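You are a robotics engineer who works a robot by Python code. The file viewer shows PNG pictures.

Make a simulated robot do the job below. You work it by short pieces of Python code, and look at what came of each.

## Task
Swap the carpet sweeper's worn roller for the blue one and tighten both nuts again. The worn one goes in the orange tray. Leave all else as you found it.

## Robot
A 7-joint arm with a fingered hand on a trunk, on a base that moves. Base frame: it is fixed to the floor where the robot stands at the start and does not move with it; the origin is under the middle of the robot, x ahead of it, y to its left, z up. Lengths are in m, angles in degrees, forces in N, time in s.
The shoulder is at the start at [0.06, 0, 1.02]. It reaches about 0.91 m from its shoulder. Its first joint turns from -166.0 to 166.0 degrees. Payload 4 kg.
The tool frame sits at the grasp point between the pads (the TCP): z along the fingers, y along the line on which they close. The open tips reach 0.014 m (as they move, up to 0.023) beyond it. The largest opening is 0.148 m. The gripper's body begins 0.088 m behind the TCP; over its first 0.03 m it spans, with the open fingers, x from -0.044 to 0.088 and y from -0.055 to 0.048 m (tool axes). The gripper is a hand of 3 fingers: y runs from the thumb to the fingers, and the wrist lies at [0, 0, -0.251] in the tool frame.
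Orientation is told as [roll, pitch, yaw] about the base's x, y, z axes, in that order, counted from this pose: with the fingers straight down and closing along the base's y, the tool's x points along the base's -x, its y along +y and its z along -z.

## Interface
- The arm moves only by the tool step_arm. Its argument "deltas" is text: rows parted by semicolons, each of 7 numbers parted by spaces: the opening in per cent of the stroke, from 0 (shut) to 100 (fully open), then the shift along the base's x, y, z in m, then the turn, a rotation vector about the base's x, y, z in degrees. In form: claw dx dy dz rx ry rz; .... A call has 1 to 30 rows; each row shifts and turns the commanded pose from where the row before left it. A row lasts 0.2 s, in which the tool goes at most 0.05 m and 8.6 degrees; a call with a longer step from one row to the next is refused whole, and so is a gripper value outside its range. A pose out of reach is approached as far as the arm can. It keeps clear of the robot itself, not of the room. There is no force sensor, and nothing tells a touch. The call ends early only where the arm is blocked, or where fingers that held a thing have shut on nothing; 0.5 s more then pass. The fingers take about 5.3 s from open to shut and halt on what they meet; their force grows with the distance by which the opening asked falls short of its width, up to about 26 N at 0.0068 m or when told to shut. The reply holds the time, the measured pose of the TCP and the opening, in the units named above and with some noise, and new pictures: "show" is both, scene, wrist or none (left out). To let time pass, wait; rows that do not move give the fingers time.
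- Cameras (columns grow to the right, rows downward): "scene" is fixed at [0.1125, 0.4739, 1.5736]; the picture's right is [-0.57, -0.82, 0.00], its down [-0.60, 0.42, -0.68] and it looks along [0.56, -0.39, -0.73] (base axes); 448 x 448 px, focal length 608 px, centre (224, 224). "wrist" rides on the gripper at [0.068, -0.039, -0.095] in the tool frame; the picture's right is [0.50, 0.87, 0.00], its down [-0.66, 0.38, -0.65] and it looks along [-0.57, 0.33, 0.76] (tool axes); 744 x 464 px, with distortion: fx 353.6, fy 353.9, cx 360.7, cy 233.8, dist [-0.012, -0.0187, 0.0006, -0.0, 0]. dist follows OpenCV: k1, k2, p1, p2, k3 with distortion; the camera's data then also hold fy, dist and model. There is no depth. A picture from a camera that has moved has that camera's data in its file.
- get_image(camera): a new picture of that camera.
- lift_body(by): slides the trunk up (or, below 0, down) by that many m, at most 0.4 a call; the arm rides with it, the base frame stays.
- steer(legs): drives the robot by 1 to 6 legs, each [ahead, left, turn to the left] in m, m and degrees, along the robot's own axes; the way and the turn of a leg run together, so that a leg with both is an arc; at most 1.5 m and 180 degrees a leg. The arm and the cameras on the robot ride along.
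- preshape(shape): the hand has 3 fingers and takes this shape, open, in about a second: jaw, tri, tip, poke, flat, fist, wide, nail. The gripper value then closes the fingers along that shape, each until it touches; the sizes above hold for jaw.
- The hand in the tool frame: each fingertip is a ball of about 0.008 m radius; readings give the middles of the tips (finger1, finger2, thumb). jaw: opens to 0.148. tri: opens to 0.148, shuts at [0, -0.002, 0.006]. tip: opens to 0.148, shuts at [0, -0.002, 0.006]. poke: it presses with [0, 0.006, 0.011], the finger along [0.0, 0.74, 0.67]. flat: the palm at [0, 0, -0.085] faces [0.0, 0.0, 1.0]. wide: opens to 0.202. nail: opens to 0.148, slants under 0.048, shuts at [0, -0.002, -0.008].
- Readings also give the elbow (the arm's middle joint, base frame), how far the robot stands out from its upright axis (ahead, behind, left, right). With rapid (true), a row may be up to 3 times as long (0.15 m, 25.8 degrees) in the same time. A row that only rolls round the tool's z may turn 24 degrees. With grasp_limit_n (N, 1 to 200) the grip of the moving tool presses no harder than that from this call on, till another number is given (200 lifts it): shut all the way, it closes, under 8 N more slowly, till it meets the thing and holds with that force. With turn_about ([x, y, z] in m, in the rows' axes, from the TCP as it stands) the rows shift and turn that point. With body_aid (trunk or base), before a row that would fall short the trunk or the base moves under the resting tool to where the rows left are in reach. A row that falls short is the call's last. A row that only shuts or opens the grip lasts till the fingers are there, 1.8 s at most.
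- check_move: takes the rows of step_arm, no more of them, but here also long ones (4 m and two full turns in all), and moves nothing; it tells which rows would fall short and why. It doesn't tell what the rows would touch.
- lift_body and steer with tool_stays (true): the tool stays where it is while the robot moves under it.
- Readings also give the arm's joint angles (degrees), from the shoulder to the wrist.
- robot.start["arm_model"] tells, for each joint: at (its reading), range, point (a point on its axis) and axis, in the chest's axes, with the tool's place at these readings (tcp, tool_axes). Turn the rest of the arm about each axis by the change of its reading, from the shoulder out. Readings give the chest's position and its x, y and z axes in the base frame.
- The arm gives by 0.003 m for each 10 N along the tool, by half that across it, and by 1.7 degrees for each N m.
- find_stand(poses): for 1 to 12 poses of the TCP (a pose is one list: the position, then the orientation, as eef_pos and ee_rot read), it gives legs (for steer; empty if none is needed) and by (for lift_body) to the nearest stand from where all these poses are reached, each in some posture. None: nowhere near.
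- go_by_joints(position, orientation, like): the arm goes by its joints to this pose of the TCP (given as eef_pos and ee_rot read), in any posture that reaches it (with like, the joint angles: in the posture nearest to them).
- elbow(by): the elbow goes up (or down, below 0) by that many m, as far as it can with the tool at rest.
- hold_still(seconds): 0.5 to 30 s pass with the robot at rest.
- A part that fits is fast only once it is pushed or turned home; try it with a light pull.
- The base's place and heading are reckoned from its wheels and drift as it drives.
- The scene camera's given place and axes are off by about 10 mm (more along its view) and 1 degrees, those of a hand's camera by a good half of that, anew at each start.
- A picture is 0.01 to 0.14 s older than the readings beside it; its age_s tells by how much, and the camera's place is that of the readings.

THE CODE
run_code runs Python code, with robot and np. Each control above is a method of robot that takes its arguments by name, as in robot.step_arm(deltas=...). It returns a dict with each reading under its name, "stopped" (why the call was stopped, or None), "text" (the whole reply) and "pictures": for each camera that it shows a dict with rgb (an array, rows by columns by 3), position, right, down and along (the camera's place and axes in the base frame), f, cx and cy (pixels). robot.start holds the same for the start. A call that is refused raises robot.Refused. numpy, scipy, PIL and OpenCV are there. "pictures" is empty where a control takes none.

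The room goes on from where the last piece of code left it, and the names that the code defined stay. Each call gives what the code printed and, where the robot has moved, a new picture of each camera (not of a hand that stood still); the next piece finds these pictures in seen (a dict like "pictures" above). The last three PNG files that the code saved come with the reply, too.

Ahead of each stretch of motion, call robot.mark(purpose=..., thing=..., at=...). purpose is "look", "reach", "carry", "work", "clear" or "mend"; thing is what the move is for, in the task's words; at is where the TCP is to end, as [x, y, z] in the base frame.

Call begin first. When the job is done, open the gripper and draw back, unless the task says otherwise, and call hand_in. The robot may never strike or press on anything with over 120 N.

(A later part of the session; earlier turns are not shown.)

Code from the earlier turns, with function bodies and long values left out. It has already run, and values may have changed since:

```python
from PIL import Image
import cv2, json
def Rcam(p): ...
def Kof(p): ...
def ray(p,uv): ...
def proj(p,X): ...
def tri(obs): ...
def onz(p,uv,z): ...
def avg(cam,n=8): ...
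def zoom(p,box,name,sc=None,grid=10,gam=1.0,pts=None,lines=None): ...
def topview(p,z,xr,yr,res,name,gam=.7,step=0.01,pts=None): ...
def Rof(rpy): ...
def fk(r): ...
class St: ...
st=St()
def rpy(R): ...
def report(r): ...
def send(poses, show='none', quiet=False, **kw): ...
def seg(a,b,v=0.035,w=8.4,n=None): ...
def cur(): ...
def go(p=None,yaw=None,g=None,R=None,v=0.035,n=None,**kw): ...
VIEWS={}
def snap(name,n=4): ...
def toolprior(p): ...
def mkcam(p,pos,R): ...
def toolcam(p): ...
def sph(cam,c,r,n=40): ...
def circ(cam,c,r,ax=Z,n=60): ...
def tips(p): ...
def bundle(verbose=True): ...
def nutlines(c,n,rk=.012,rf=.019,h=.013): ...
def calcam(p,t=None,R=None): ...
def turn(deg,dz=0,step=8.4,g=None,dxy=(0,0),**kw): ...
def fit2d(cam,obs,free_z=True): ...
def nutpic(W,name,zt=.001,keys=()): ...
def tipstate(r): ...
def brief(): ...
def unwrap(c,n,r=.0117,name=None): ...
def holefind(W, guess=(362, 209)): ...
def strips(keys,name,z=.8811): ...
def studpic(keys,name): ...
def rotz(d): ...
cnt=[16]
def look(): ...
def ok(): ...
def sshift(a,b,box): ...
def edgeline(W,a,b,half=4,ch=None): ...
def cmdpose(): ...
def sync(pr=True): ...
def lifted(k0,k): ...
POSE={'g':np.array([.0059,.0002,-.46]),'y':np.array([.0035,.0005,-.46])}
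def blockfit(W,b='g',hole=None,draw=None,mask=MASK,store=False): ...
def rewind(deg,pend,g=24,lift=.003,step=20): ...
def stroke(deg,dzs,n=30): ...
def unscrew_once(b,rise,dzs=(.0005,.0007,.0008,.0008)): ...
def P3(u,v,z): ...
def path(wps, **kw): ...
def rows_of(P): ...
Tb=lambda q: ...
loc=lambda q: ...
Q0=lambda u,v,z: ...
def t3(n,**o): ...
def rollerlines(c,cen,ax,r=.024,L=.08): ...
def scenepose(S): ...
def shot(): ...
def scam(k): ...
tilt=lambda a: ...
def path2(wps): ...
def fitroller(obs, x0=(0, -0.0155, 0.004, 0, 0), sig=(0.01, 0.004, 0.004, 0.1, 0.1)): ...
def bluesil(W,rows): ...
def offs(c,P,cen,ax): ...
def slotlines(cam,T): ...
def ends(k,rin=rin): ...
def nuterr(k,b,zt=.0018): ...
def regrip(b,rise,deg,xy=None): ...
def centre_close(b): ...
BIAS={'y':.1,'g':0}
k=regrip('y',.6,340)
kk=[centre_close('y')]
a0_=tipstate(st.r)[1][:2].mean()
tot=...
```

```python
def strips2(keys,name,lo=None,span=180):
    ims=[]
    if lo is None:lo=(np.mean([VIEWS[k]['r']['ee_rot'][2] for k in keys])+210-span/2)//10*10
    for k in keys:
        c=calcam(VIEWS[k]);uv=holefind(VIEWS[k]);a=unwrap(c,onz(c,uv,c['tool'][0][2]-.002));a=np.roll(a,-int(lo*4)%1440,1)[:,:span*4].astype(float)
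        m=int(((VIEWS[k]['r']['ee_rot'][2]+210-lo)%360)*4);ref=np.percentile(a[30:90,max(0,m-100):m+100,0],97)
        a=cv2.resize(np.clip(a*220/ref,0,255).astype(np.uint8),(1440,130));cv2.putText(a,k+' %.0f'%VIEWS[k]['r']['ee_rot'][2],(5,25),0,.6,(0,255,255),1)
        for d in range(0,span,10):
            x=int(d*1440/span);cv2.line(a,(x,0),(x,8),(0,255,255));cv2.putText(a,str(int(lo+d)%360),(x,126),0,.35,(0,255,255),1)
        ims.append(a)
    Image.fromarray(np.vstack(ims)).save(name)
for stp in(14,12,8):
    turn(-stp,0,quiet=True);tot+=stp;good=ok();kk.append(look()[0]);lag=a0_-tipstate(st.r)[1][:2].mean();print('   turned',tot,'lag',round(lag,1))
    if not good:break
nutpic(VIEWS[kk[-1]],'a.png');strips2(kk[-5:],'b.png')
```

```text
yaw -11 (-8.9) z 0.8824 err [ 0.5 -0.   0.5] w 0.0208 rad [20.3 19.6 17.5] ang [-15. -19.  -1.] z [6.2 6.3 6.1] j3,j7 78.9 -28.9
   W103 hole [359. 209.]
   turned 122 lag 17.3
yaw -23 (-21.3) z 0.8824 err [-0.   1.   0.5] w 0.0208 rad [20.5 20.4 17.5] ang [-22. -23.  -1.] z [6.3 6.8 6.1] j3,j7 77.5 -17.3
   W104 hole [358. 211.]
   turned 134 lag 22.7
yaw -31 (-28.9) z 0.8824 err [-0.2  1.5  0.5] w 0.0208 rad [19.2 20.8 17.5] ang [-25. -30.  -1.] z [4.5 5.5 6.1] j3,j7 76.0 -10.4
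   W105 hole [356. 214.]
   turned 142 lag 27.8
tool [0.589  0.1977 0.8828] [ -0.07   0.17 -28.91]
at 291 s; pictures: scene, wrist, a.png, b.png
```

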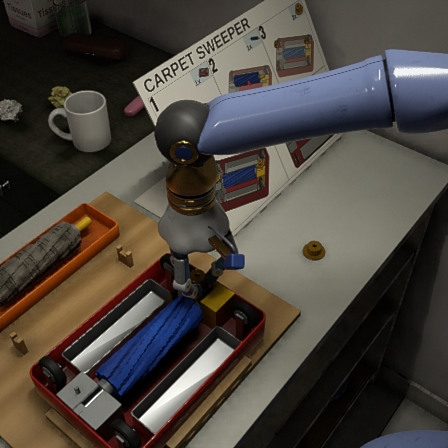

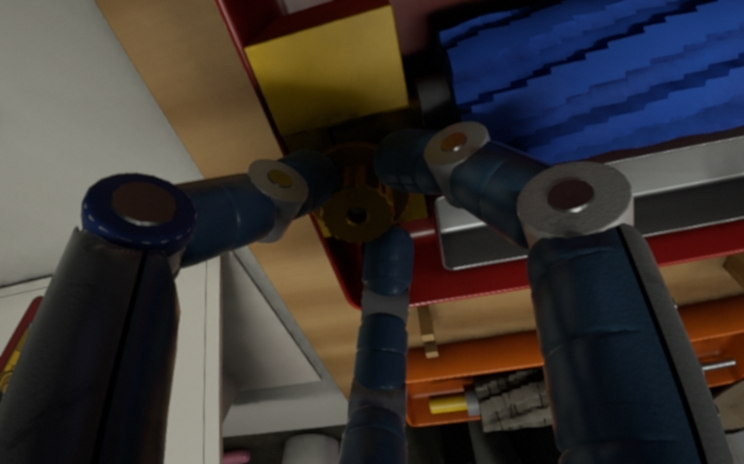

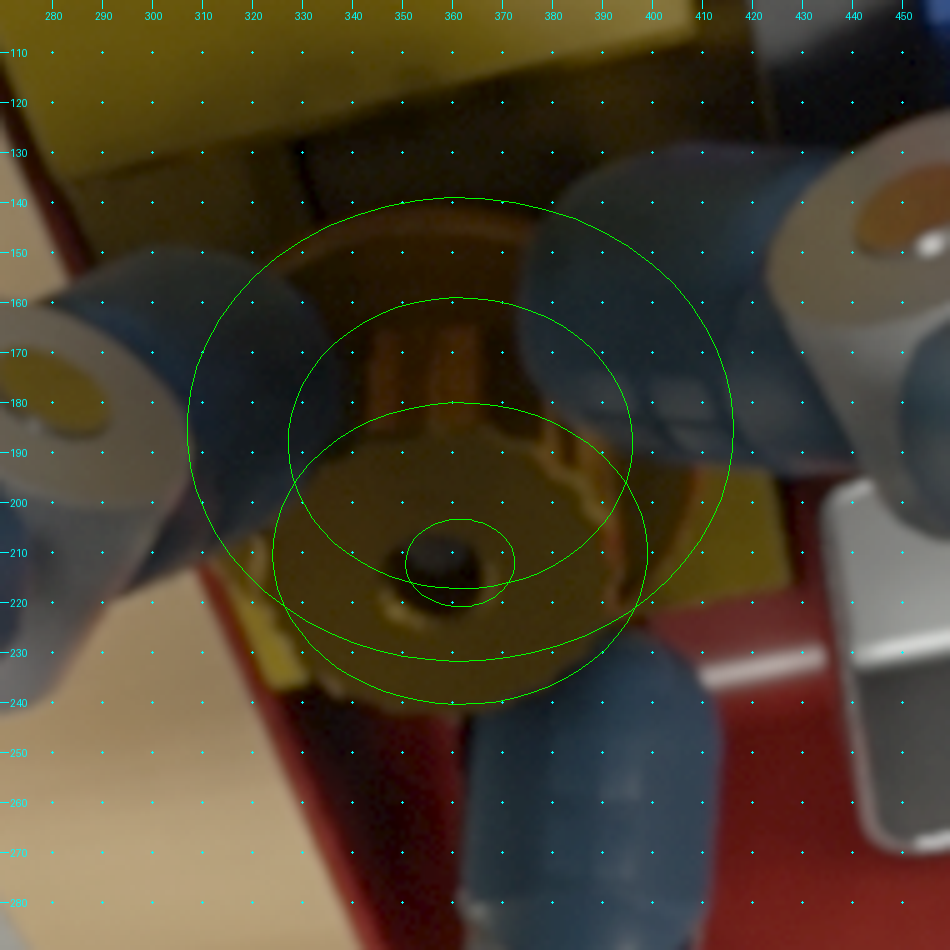

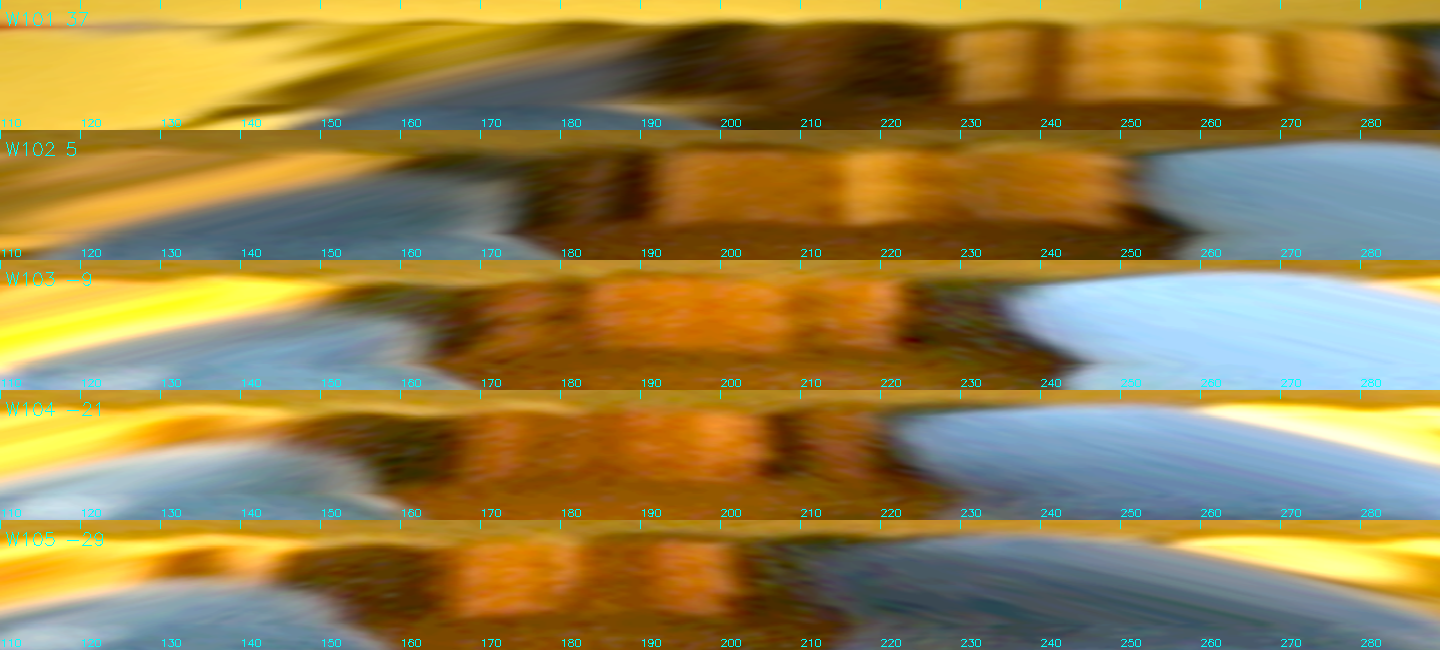

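```python
import inspect
print(brief())
print(tot, a0_, kk)
```

```text
yaw -31 (-28.9) z 0.8824 err [-0.2  1.5  0.5] w 0.0208 rad [19.2 20.8 17.5] ang [-25. -30.  -1.] z [4.5 5.5 6.1] j3,j7 76.0 -10.4
(array([19.1669, 20.8387, 17.5046]), array([-25.2115, -29.7436,  -1.3094]), array([4.5, 5.5, 6.1]))
142 0.30590624759808804 ['W100', 'W101', 'W102', 'W103', 'W104', 'W105']
at 291 s; pictures: none, as the robot has not moved
```

```python
robot.mark(purpose='work',thing='nut',at=list(map(float,st.p)))
turn(-6,quiet=True);tot+=6
k,uv=look();kk.append(k);print(ok(), 'lag',a0_-tipstate(st.r)[1][:2].mean())
strips2(kk[-5:],'strips.png')
```

```text
W106 hole [356.  213.5]
yaw -37 (-35.1) z 0.8824 err [0.  1.6 0.2] w 0.0204 rad [20.3 21.8 17.5] ang [-30. -32.  -1.] z [5.  6.2 6.1] j3,j7 74.8 -5.0
True lag 31.23661691215422
at 292 s; pictures: scene, wrist, strips.png
```

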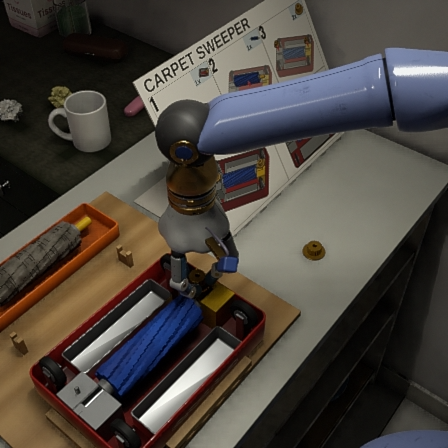

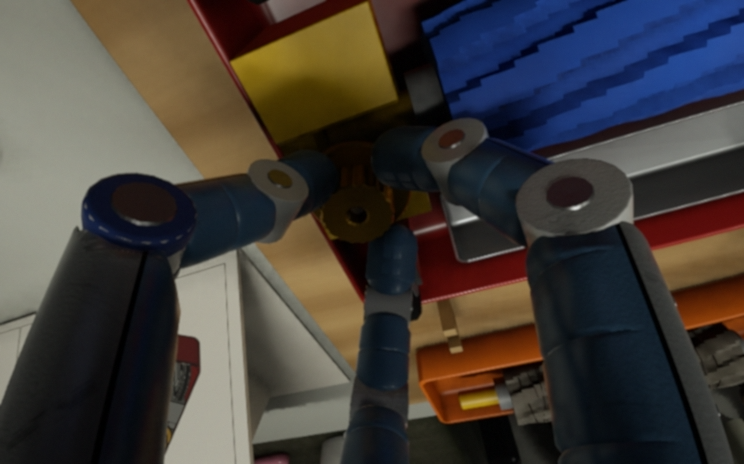

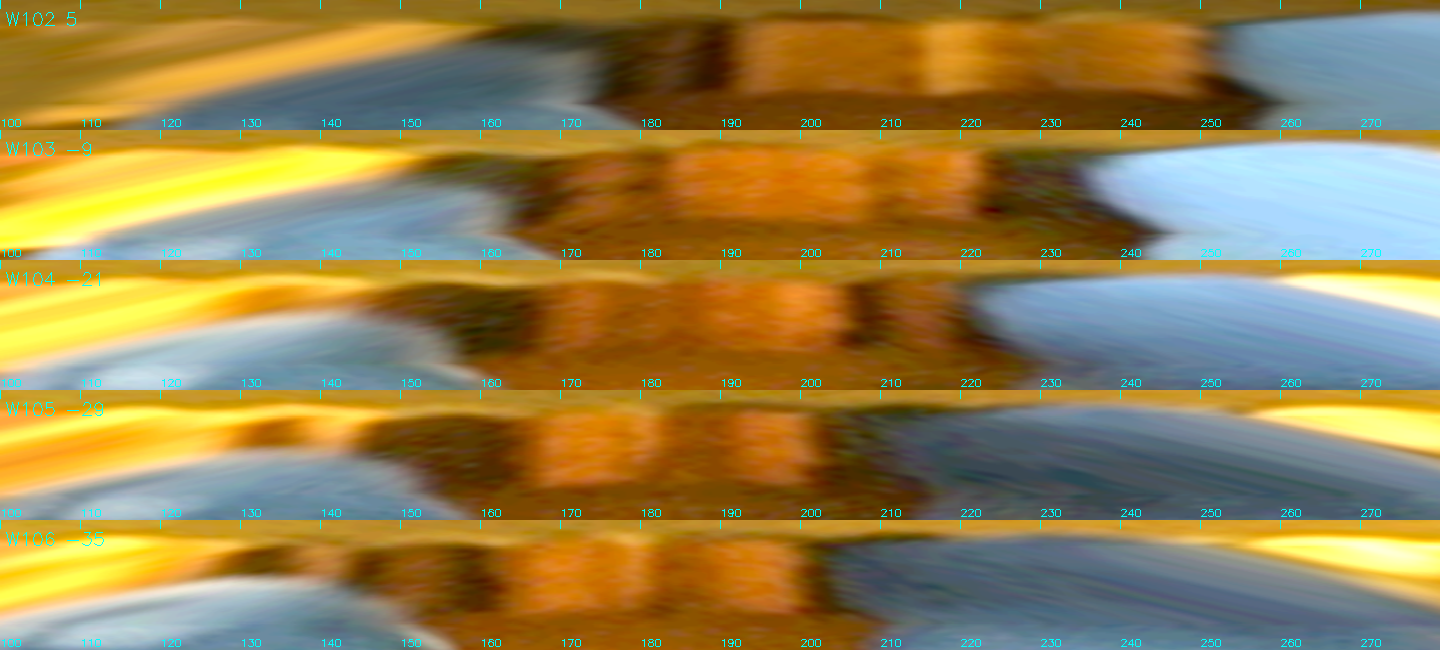

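```python
turn(-8,quiet=True);tot+=8
k,uv=look();kk.append(k);print(ok(), 'lag',a0_-tipstate(st.r)[1][:2].mean())
strips2(kk[-5:],'strips.png')
```

```text
W107 hole [357.5 215. ]
yaw -45 (-42.8) z 0.8824 err [0.2 1.5 0.2] w 0.0205 rad [20.5 22.5 17.5] ang [-33. -38.  -1.] z [5.2 5.2 6.1] j3,j7 74.2 2.4
True lag 36.03300497308837
at 292 s; pictures: scene, wrist, strips.png
```

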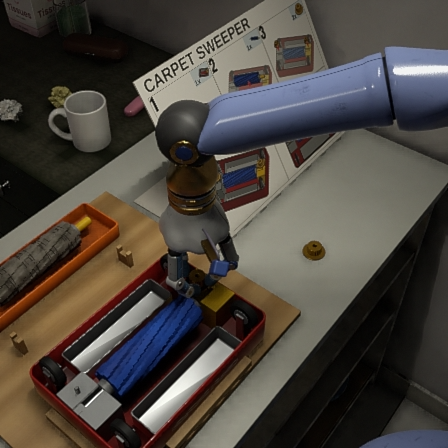

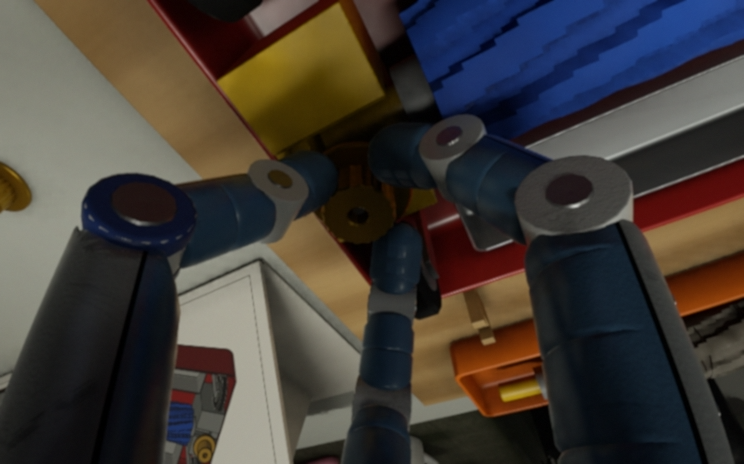

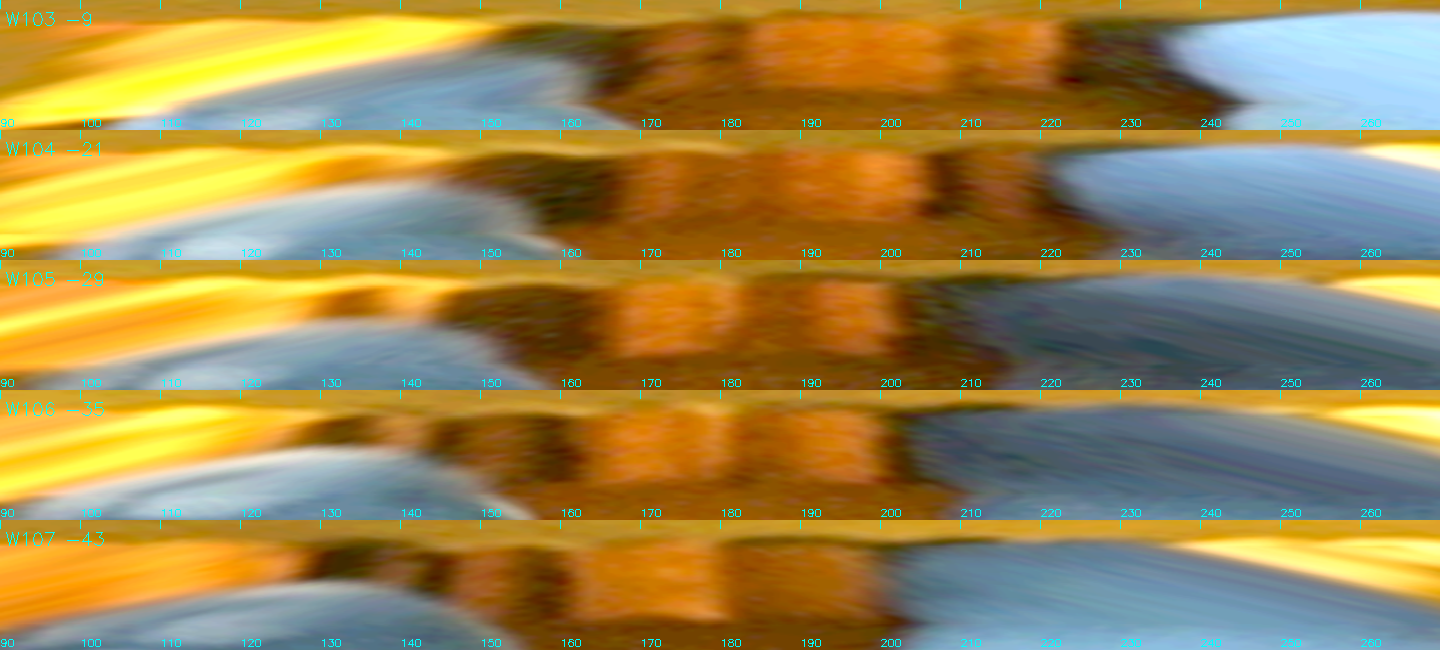

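```python
Sbefore=seen['scene']['rgb'].copy()
go(g=24,n=1,quiet=True);sync()
k=shot();print(k,blockfit(VIEWS[k],'y',draw='bf.png') if False else '');brief()
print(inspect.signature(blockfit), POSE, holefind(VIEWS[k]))
W=VIEWS[k];t=calcam(W)['tool'][0];n=onz(calcam(W),holefind(W),.8805);print('tcp',t,'nut',n,'cmd',st.p)
kk.append(k)
```

```text
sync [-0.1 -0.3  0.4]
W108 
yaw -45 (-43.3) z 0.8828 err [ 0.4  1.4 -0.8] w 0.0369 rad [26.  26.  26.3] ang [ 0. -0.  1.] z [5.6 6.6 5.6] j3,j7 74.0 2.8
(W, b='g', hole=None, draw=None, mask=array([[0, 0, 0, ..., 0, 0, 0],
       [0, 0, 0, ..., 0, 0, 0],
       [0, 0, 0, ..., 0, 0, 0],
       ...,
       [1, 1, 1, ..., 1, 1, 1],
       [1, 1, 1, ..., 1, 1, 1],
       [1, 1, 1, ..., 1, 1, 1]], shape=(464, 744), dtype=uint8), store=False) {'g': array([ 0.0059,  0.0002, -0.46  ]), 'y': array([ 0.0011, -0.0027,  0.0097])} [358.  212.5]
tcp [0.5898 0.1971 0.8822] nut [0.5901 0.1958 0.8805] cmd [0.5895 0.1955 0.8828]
at 293 s; pictures: scene, wrist
```

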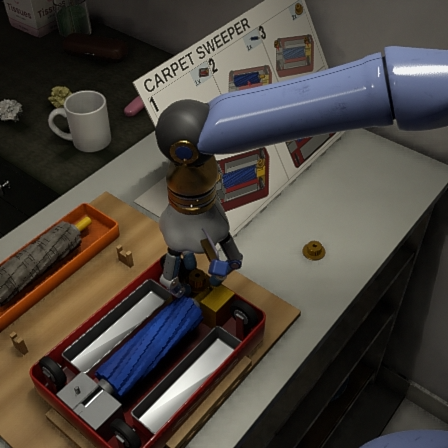

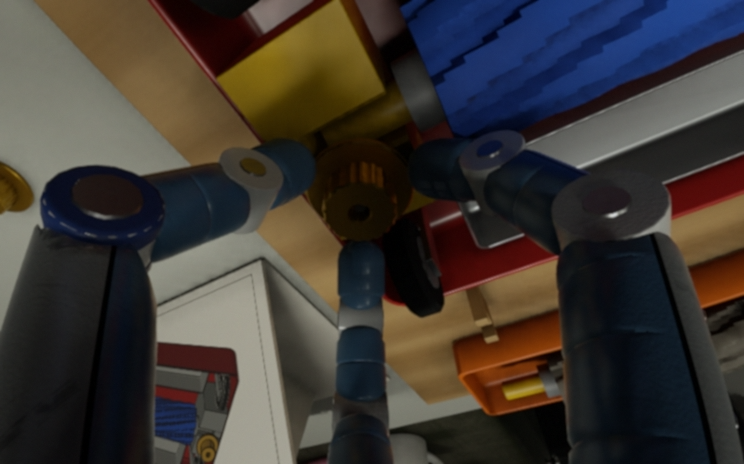

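```python
pn=st.p+[0.0002,-0.0002,-0.0004]
send([(0,pn,st.R),(0,pn,st.R)],quiet=True,grasp_limit_n=13)
k,uv=look();k2=[k];print(ok());a1_=tipstate(st.r)[1][:2].mean()
for d in (24,16):
    if not ok():break
    turn(-d,quiet=True);k,uv=look();k2.append(k);print('lag',a1_-tipstate(st.r)[1][:2].mean())
ok()
strips2(['W107','W108']+k2,'strips.png')
```

```text
W109 hole [358.5 212.5]
yaw -45 (-43.2) z 0.8824 err [ 0.3  1.5 -0.1] w 0.0223 rad [19.4 19.8 17.9] ang [ 0. -2.  2.] z [6.8 5.9 5.9] j3,j7 74.1 2.8
True
yaw -45 (-43.2) z 0.8824 err [ 0.3  1.5 -0.1] w 0.0223 rad [19.4 19.8 17.9] ang [ 0. -2.  2.] z [6.8 5.9 5.9] j3,j7 74.1 2.8
   W110 hole [359.5 212. ]
lag 18.75022047717448
yaw -69 (-67.3) z 0.8824 err [-0.2  1.6  0. ] w 0.0227 rad [20.5 21.1 17.2] ang [-20. -20.   2.] z [5.8 5.5 5.5] j3,j7 70.1 24.5
   W111 hole [360.5 215.5]
lag 25.231373939382465
yaw -85 (-82.9) z 0.8824 err [-0.1  1.5  0.4] w 0.0221 rad [19.2 23.7 17.2] ang [-25. -27.   2.] z [4.9 5.1 5.5] j3,j7 66.5 38.1
at 296 s; pictures: scene, wrist, strips.png
```

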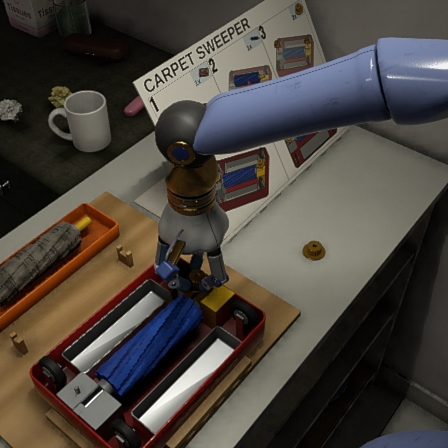

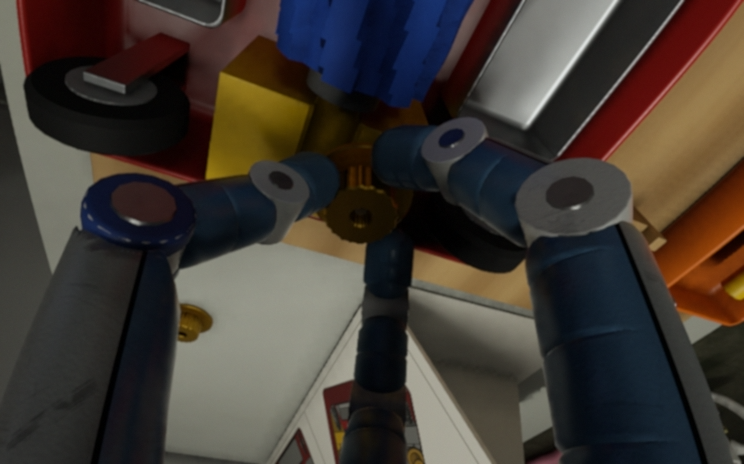

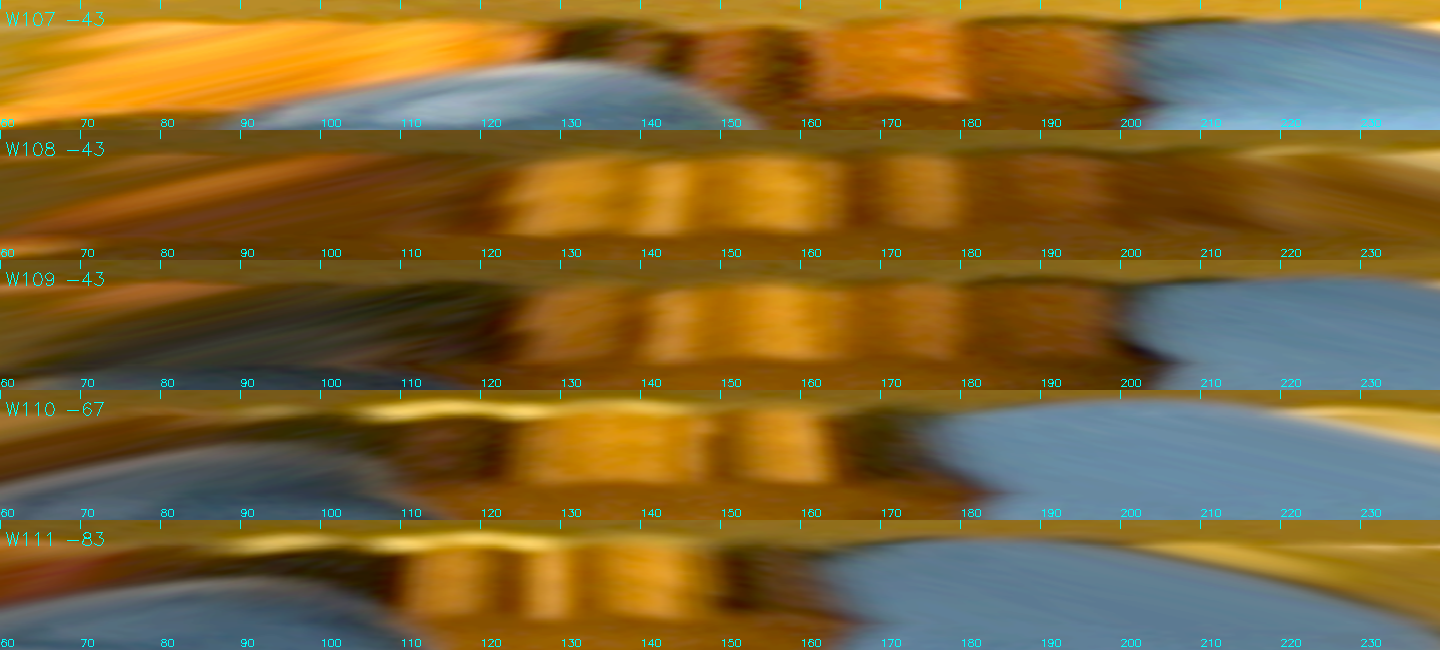

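```python
from scipy.ndimage import map_coordinates as mc
def polar(k,z=None,r0=.008,r1=.0145,nr=52,na=1440):
    W=VIEWS[k];c=calcam(W);z=c['tool'][0][2]-.0018 if z is None else z
    o=onz(c,holefind(W),z);a=np.radians(np.arange(na)*360/na);r=np.linspace(r0,r1,nr)
    P=np.stack([o[0]+r[:,None]*np.cos(a),o[1]+r[:,None]*np.sin(a),np.full((nr,na),z)],-1).reshape(-1,3)
    uv=proj(c,P);return np.stack([mc(W['rgb'][...,i].astype(float),uv[:,::-1].T,order=3) for i in range(3)],-1).reshape(nr,na,3)
def polars(keys,name):
    ims=[]
    for k in keys:
        a=polar(k);ref=np.median(a[:10,:,0]);a=cv2.resize(np.clip(a*130/ref,0,255).astype(np.uint8),(1440,120));cv2.putText(a,k+' %.0f'%VIEWS[k]['r']['ee_rot'][2],(5,25),0,.6,(0,255,255),1)
        for d in range(0,360,20):cv2.line(a,(d*4,0),(d*4,8),(0,255,255))
        ims.append(a)
    Image.fromarray(np.vstack(ims)).save(name)
polars(['W42','W104','W105','W106','W107','W108','W109','W110','W111'],'polar.png')
ims=[]
for k in ['W107','W108','W109','W110','W111','W42']:
    a=VIEWS[k]['rgb'][150:260,305:415].astype(float);a=np.clip(a*110/np.median(a[70:85,40:70,0]),0,255).astype(np.uint8);ims.append(cv2.resize(a,(480,480),interpolation=cv2.INTER_CUBIC))
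Image.fromarray(np.vstack([np.hstack(ims[:3]),np.hstack(ims[3:])])).save('z.png')
```

```text
at 296 s; pictures: polar.png, z.png
```

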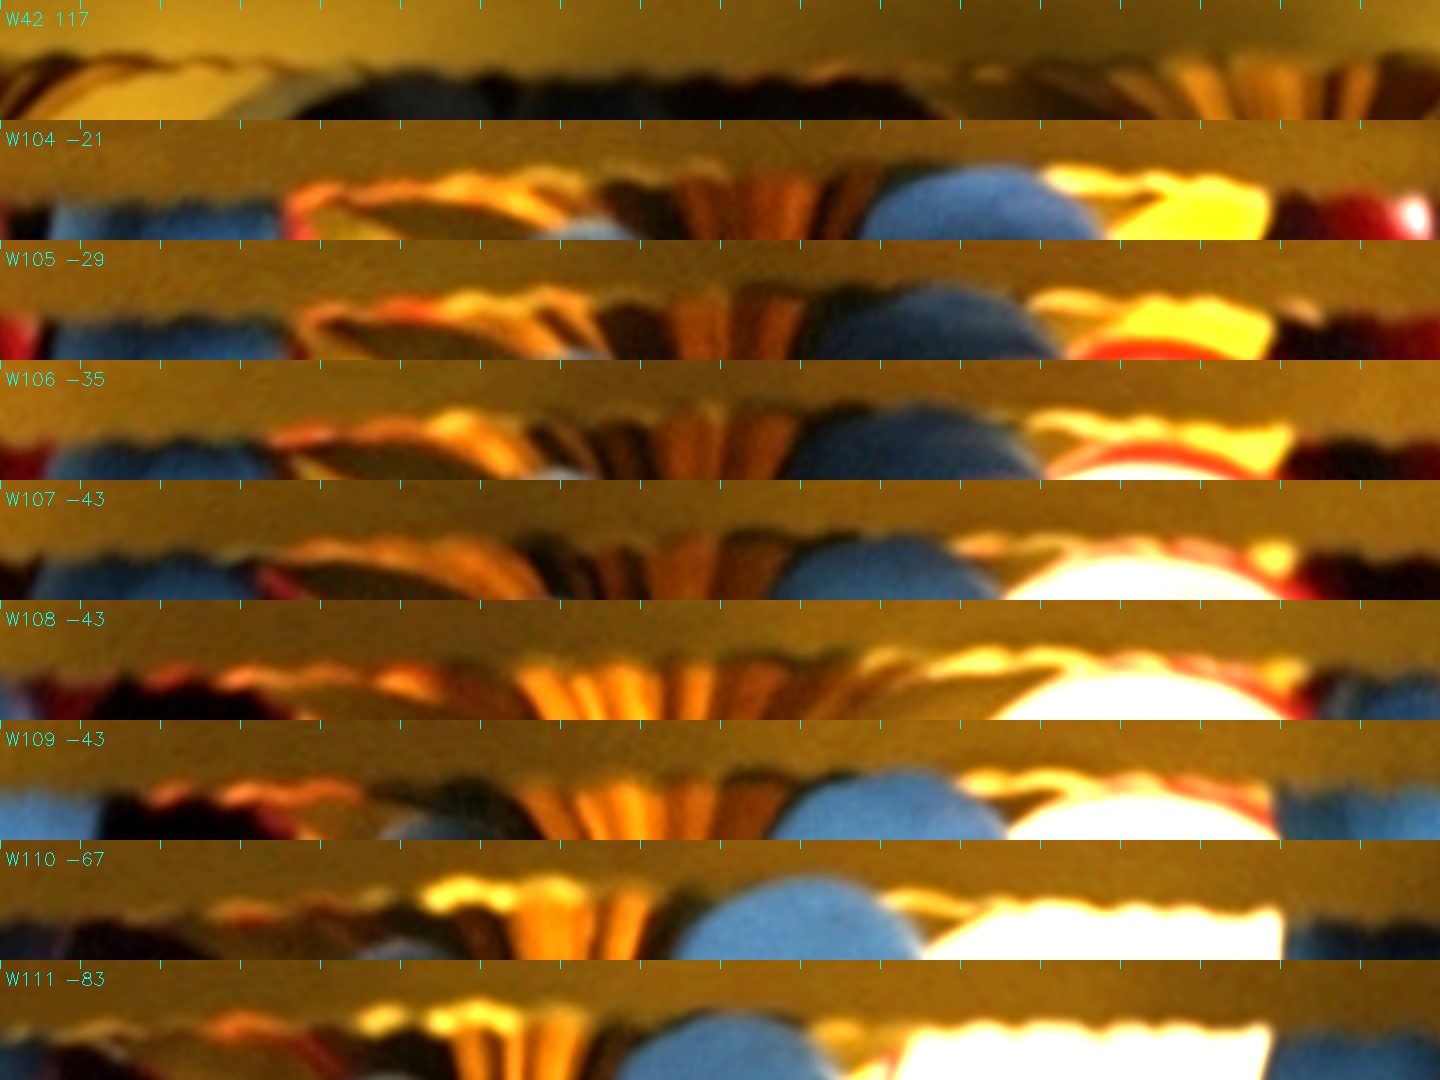

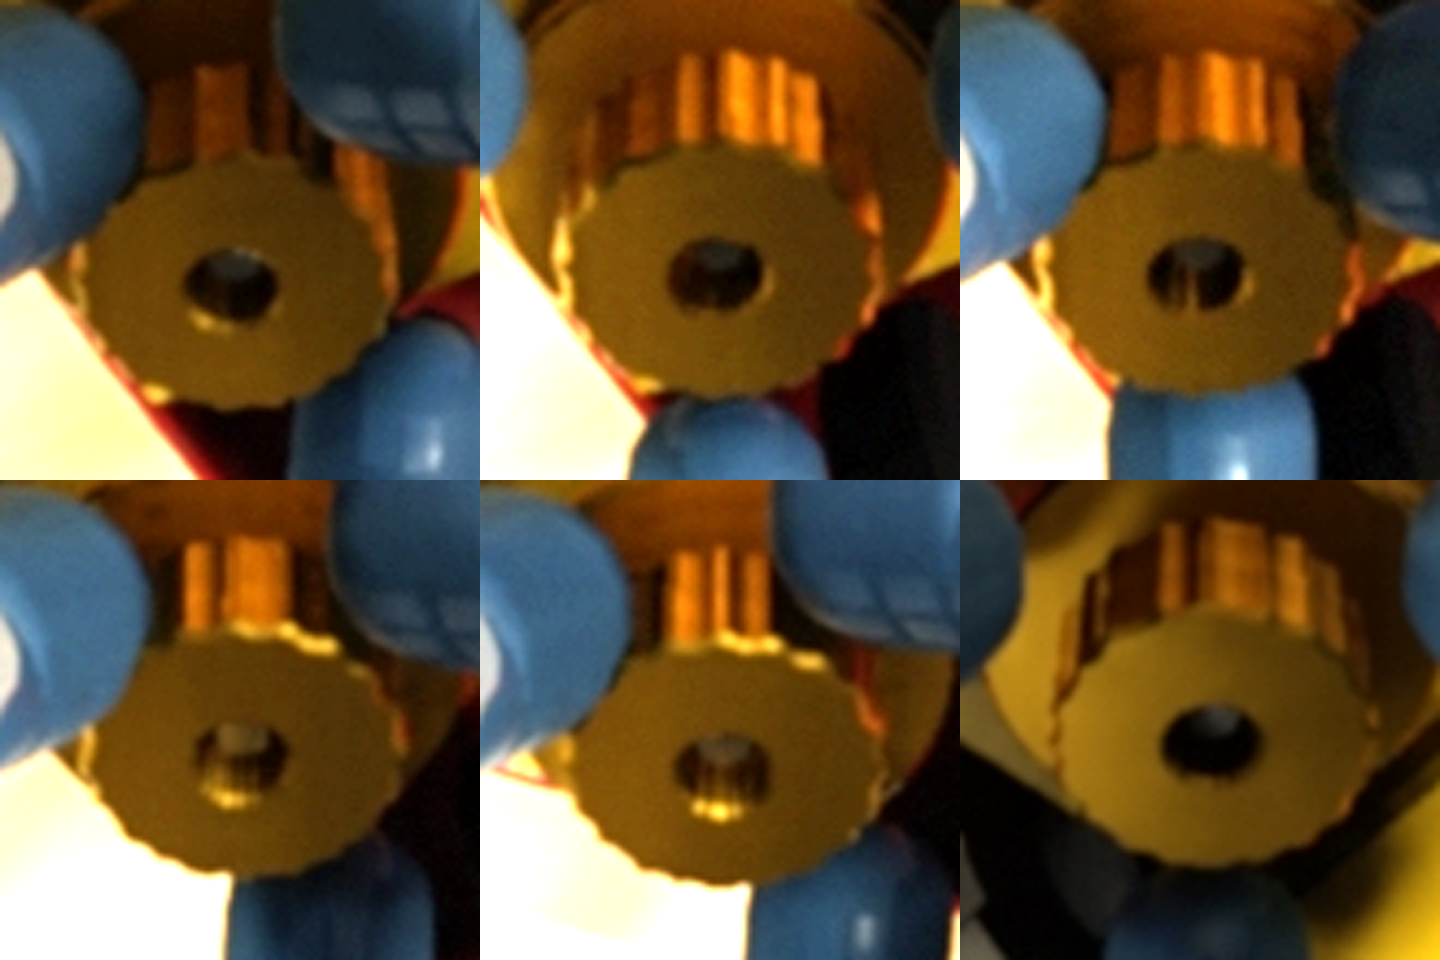

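```python
def ok2():
    rad,ang,z=brief();return rad.min()>14.5 and rad.max()<25.5 and z.min()>3.5
for d in (12,10):
    if not ok2():break
    turn(-d,quiet=True);k,uv=look();k2.append(k);print('lag',a1_-tipstate(st.r)[1][:2].mean())
ok2()
polars(['W42','W107']+k2,'polar.png')
```

```text
yaw -85 (-82.9) z 0.8824 err [-0.1  1.5  0.4] w 0.0221 rad [19.2 23.7 17.2] ang [-25. -27.   2.] z [4.9 5.1 5.5] j3,j7 66.5 38.1
   W112 hole [360.  217.5]
lag 34.76661881666713
yaw -97 (-95.0) z 0.8824 err [ 0.7  1.8 -1. ] w 0.022 rad [19.4 22.8 17.2] ang [-36. -36.   2.] z [3.7 4.9 5.5] j3,j7 64.9 49.2
   W113 hole [361.5 219. ]
lag 42.29514710110752
yaw -107 (-105.3) z 0.8824 err [ 0.5  1.8 -1.6] w 0.0211 rad [19.5 23.4 17.2] ang [-44. -42.   2.] z [4.2 4.4 5.5] j3,j7 62.3 57.9
at 298 s; pictures: scene, wrist, polar.png
```

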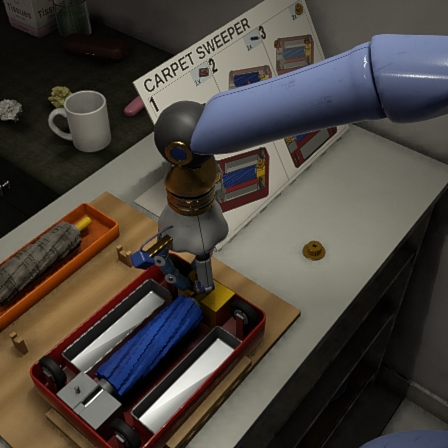

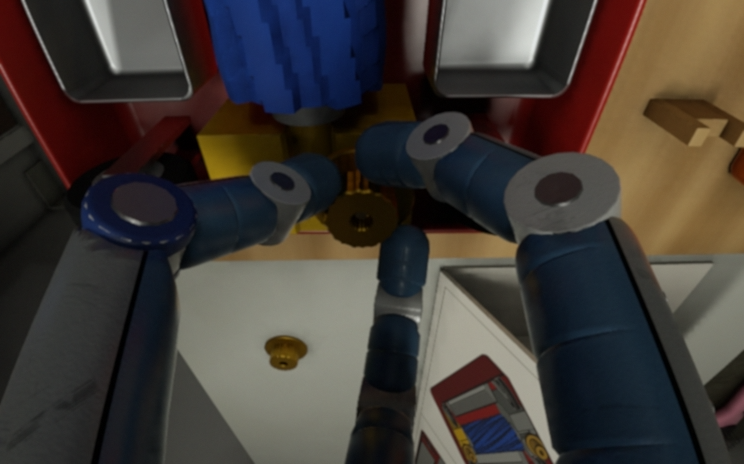

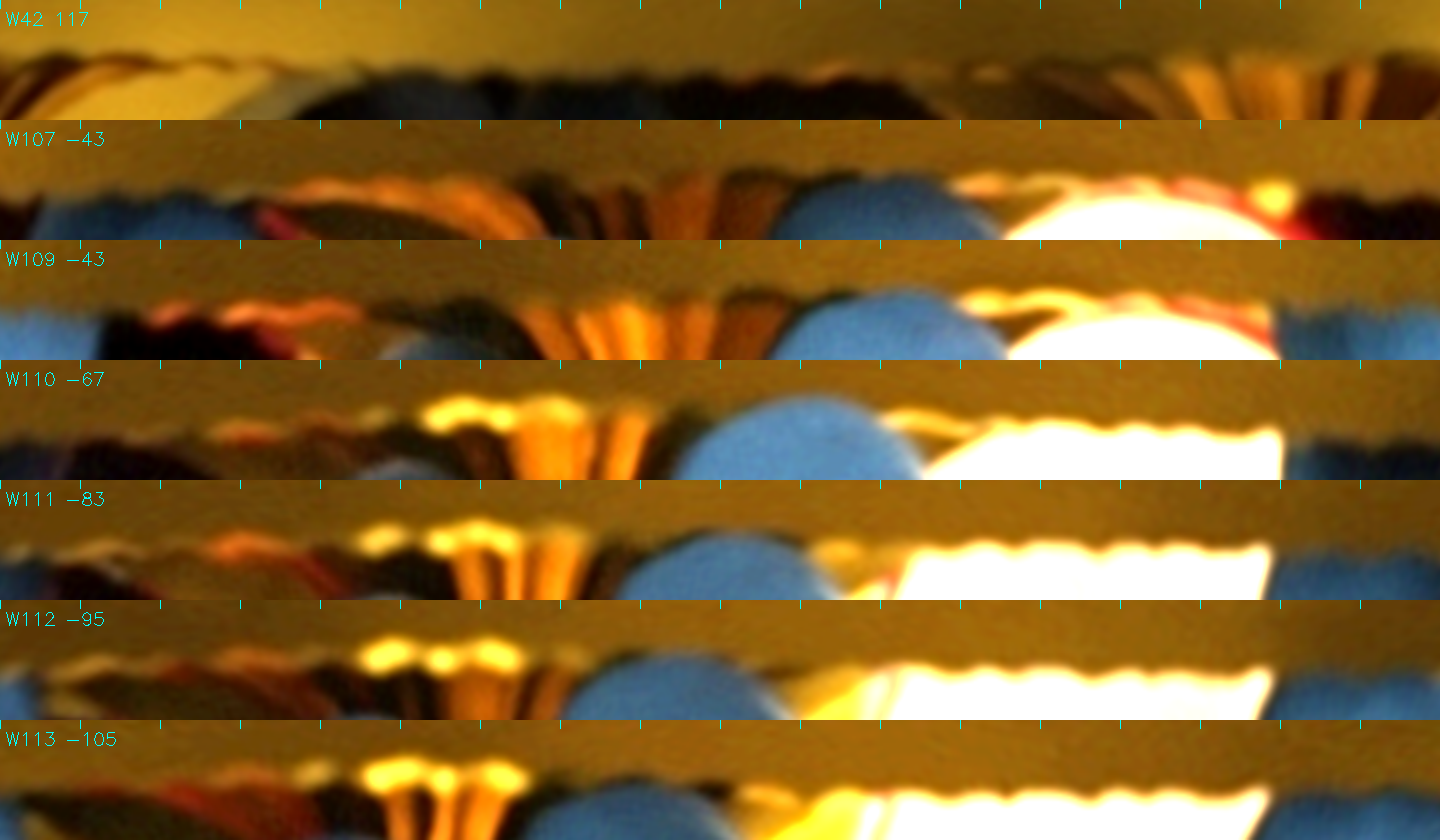

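```python
robot.mark(purpose='clear',thing='nut',at=[float(st.p[0]),float(st.p[1]),0.92])
go(g=25,n=1,quiet=True,grasp_limit_n=8);sync();brief()
p0=st.p.copy();NG=np.array([0.581,-0.0212])
P=path([(1,p0+[0,0,.008],8.4,25),(3,p0+[0,-.004,.036],25,25),(8,[.585,.07,.918],67,24),(12,[NG[0],NG[1]+.002,.866],100.5,22),(14,[NG[0],NG[1],.8365],117,22)])
print(robot.check_move(deltas=rows_of(P))['text'] if True else '')
send(P[:3],quiet=True)
robot.mark(purpose='reach',thing='nut',at=[float(NG[0]),float(NG[1]),0.816])
send(P[3:],quiet=True);brief();sync()
k=shot();W=VIEWS[k];c=calcam(W);g_=proj(c,[NG[0],NG[1],.8145])[0];uv=holefind(W,g_);n=onz(c,uv,.8145);print(k,g_,uv,n,c['tool'][0])
```

```text
sync [-0.3  0.1 -0.1]
yaw -107 (-105.7) z 0.8823 err [-0.1 -0.3 -0.3] w 0.0376 rad [27.3 27.  26.9] ang [2. 2. 0.] z [6.6 5.3 6. ] j3,j7 62.2 58.1
every row is in reach
fingertips at the last pose, as now bent (base frame): [[0.556, -0.012, 0.831], [0.602, -0.004, 0.831], [0.586, -0.048, 0.831]]
yaw 10 (11.5) z 0.8365 err [-0.3 -0.8  0.4] w 0.0325 rad [25.1 23.7 23.4] ang [-1.  0.  0.] z [6.2 6.6 6.7] j3,j7 79.5 -72.4
   sync [0.4 0.  0.6]
W114 [362.9468 179.302 ] [361.9468 177.802 ] [ 0.5808 -0.0219  0.8145] [ 0.581  -0.022   0.8365]
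at 303 s; pictures: scene, wrist
```

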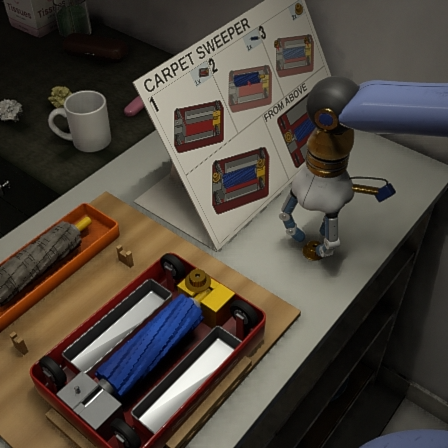

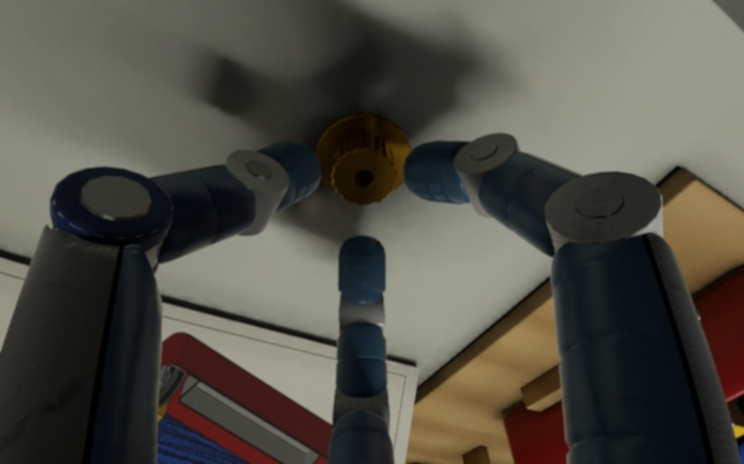

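```python
d=n-c['tool'][0]
go([st.p[0]+d[0],st.p[1]+d[1],.8163],n=2,quiet=True);brief()
k,uv=look();print(calcam(VIEWS[k])['tool'][0])
if np.linalg.norm(uv-[361.5,212])<4:
    go(g=0,n=1,quiet=True,grasp_limit_n=8);k,uv=look();print(ok());sync()
```

```text
yaw 10 (11.3) z 0.8163 err [-1.9  0.2 -0. ] w 0.0325 rad [25.1 23.7 23.4] ang [-1.  0.  0.] z [6.2 6.6 6.7] j3,j7 77.3 -71.3
   W115 hole [360.5 212. ]
[ 0.5794 -0.0208  0.8163]
   W116 hole [361. 210.]
yaw 10 (11.3) z 0.8163 err [-1.4 -0.   0.8] w 0.0207 rad [19.9 19.4 18.2] ang [-0. -3.  0.] z [5.8 7.  5.9] j3,j7 77.4 -71.4
True
   sync [-0.5  0.  -0.5]
at 305 s; pictures: scene, wrist
```

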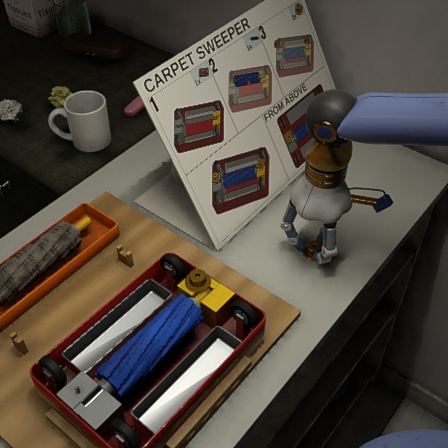

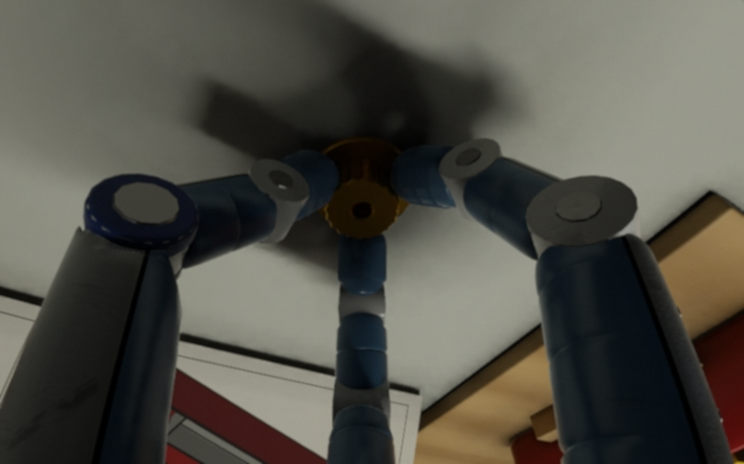

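```python
SG=np.array([.5285,.4105]);p0=st.p.copy()
robot.mark(purpose='carry',thing='nut',at=[float(SG[0]),float(SG[1]),0.8873])
P=path([(1,p0+[0,0,.008],0,0),(4,[p0[0]-.003,p0[1]+.025,.885],23,0),(7,[.567,.12,.924],47,0),(13,[.536,.36,.926],95,0),(16,[SG[0]+.0005,SG[1]-.002,.913],119,0),(18,[SG[0],SG[1],.900],128,0)])
t_=robot.check_move(deltas=rows_of(P))['text'];print(t_)
if t_.startswith('every row'):
    send(P,quiet=True);brief();sync()
    k,uv=look();d=nuterr(k,'g');blockfit(VIEWS[k],'g',draw='bf.png')
```

```text
every row is in reach
fingertips at the last pose, as now bent (base frame): [[0.535, 0.392, 0.894], [0.51, 0.414, 0.893], [0.54, 0.424, 0.894]]
yaw 138 (139.6) z 0.9000 err [ 0.3 -0.6 -0.9] w 0.0198 rad [20.4 19.4 17.4] ang [-1. -3. -1.] z [6.  7.  5.7] j3,j7 91.0 -148.0
   W117 hole [363. 210.]
   block n 58 mad 0.07 rot -0.76 axis [0.5278 0.4111] tool [0.5286 0.4098 0.8985] hole [363. 210.] axis px [358.2 186.1] rise 15.33
   to stud [-1.    1.87  0.  ] nut bottom z 0.8807
   block n 58 mad 0.06 rot -0.87 axis [0.5278 0.4112] tool [0.5286 0.4098 0.8985] hole [363. 210.] axis px [358.  186.2] rise 15.27
at 309 s; pictures: scene, wrist, bf.png
```

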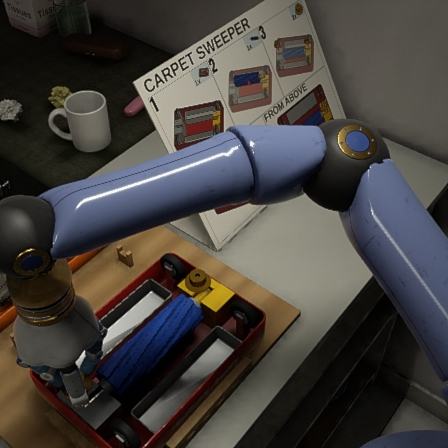

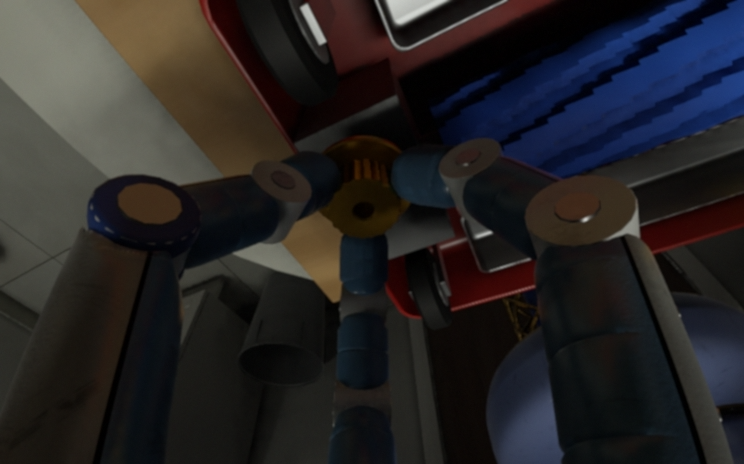

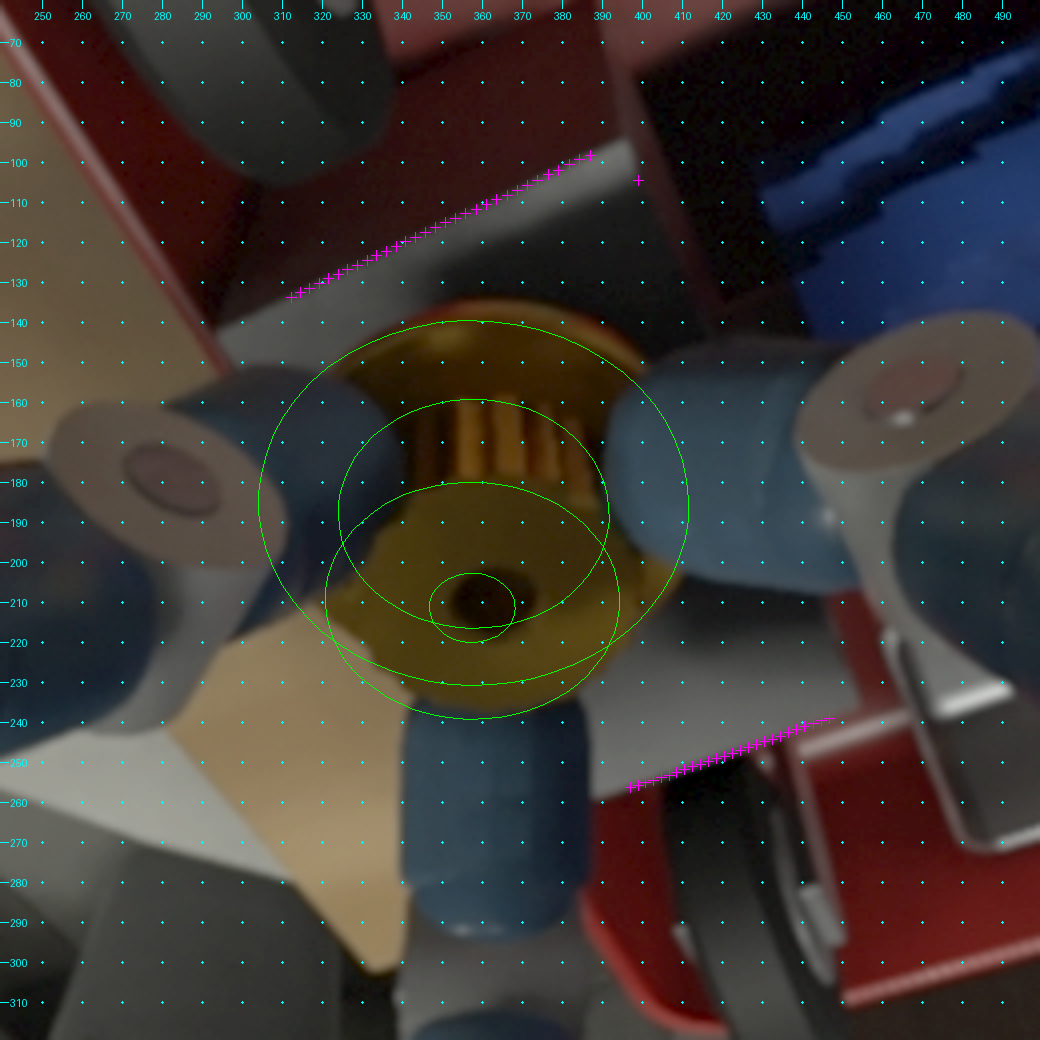

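```python
print(BIAS,POSE)
ks=[shot() for _ in range(3)]
for k in ks: blockfit(VIEWS[k],'g')
W=dict(VIEWS[ks[-1]]);W['rgb']=np.mean([VIEWS[k]['rgb'] for k in ks+['W117']],0).astype(np.uint8)
zoom(calcam(W),(270,70,480,280),'z.png',gam=.5,sc=5)
```

```text
(p, box, name, sc=None, grid=10, gam=1.0, pts=None, lines=None)
{'y': 0.1, 'g': 0} {'g': array([ 0.0039, -0.0003, -0.7613]), 'y': array([ 0.0011, -0.0027,  0.0097])}
   block n 58 mad 0.07 rot -0.89 axis [0.5278 0.4112] tool [0.5286 0.4098 0.8985] hole [363. 210.] axis px [358.1 186.1] rise 15.3
   block n 57 mad 0.07 rot -0.89 axis [0.5278 0.4113] tool [0.5286 0.4098 0.8985] hole [363. 210.] axis px [357.8 186.3] rise 15.22
   block n 58 mad 0.07 rot -0.89 axis [0.5278 0.4112] tool [0.5286 0.4098 0.8985] hole [363. 210.] axis px [358.  186.2] rise 15.28
at 309 s; pictures: z.png
```

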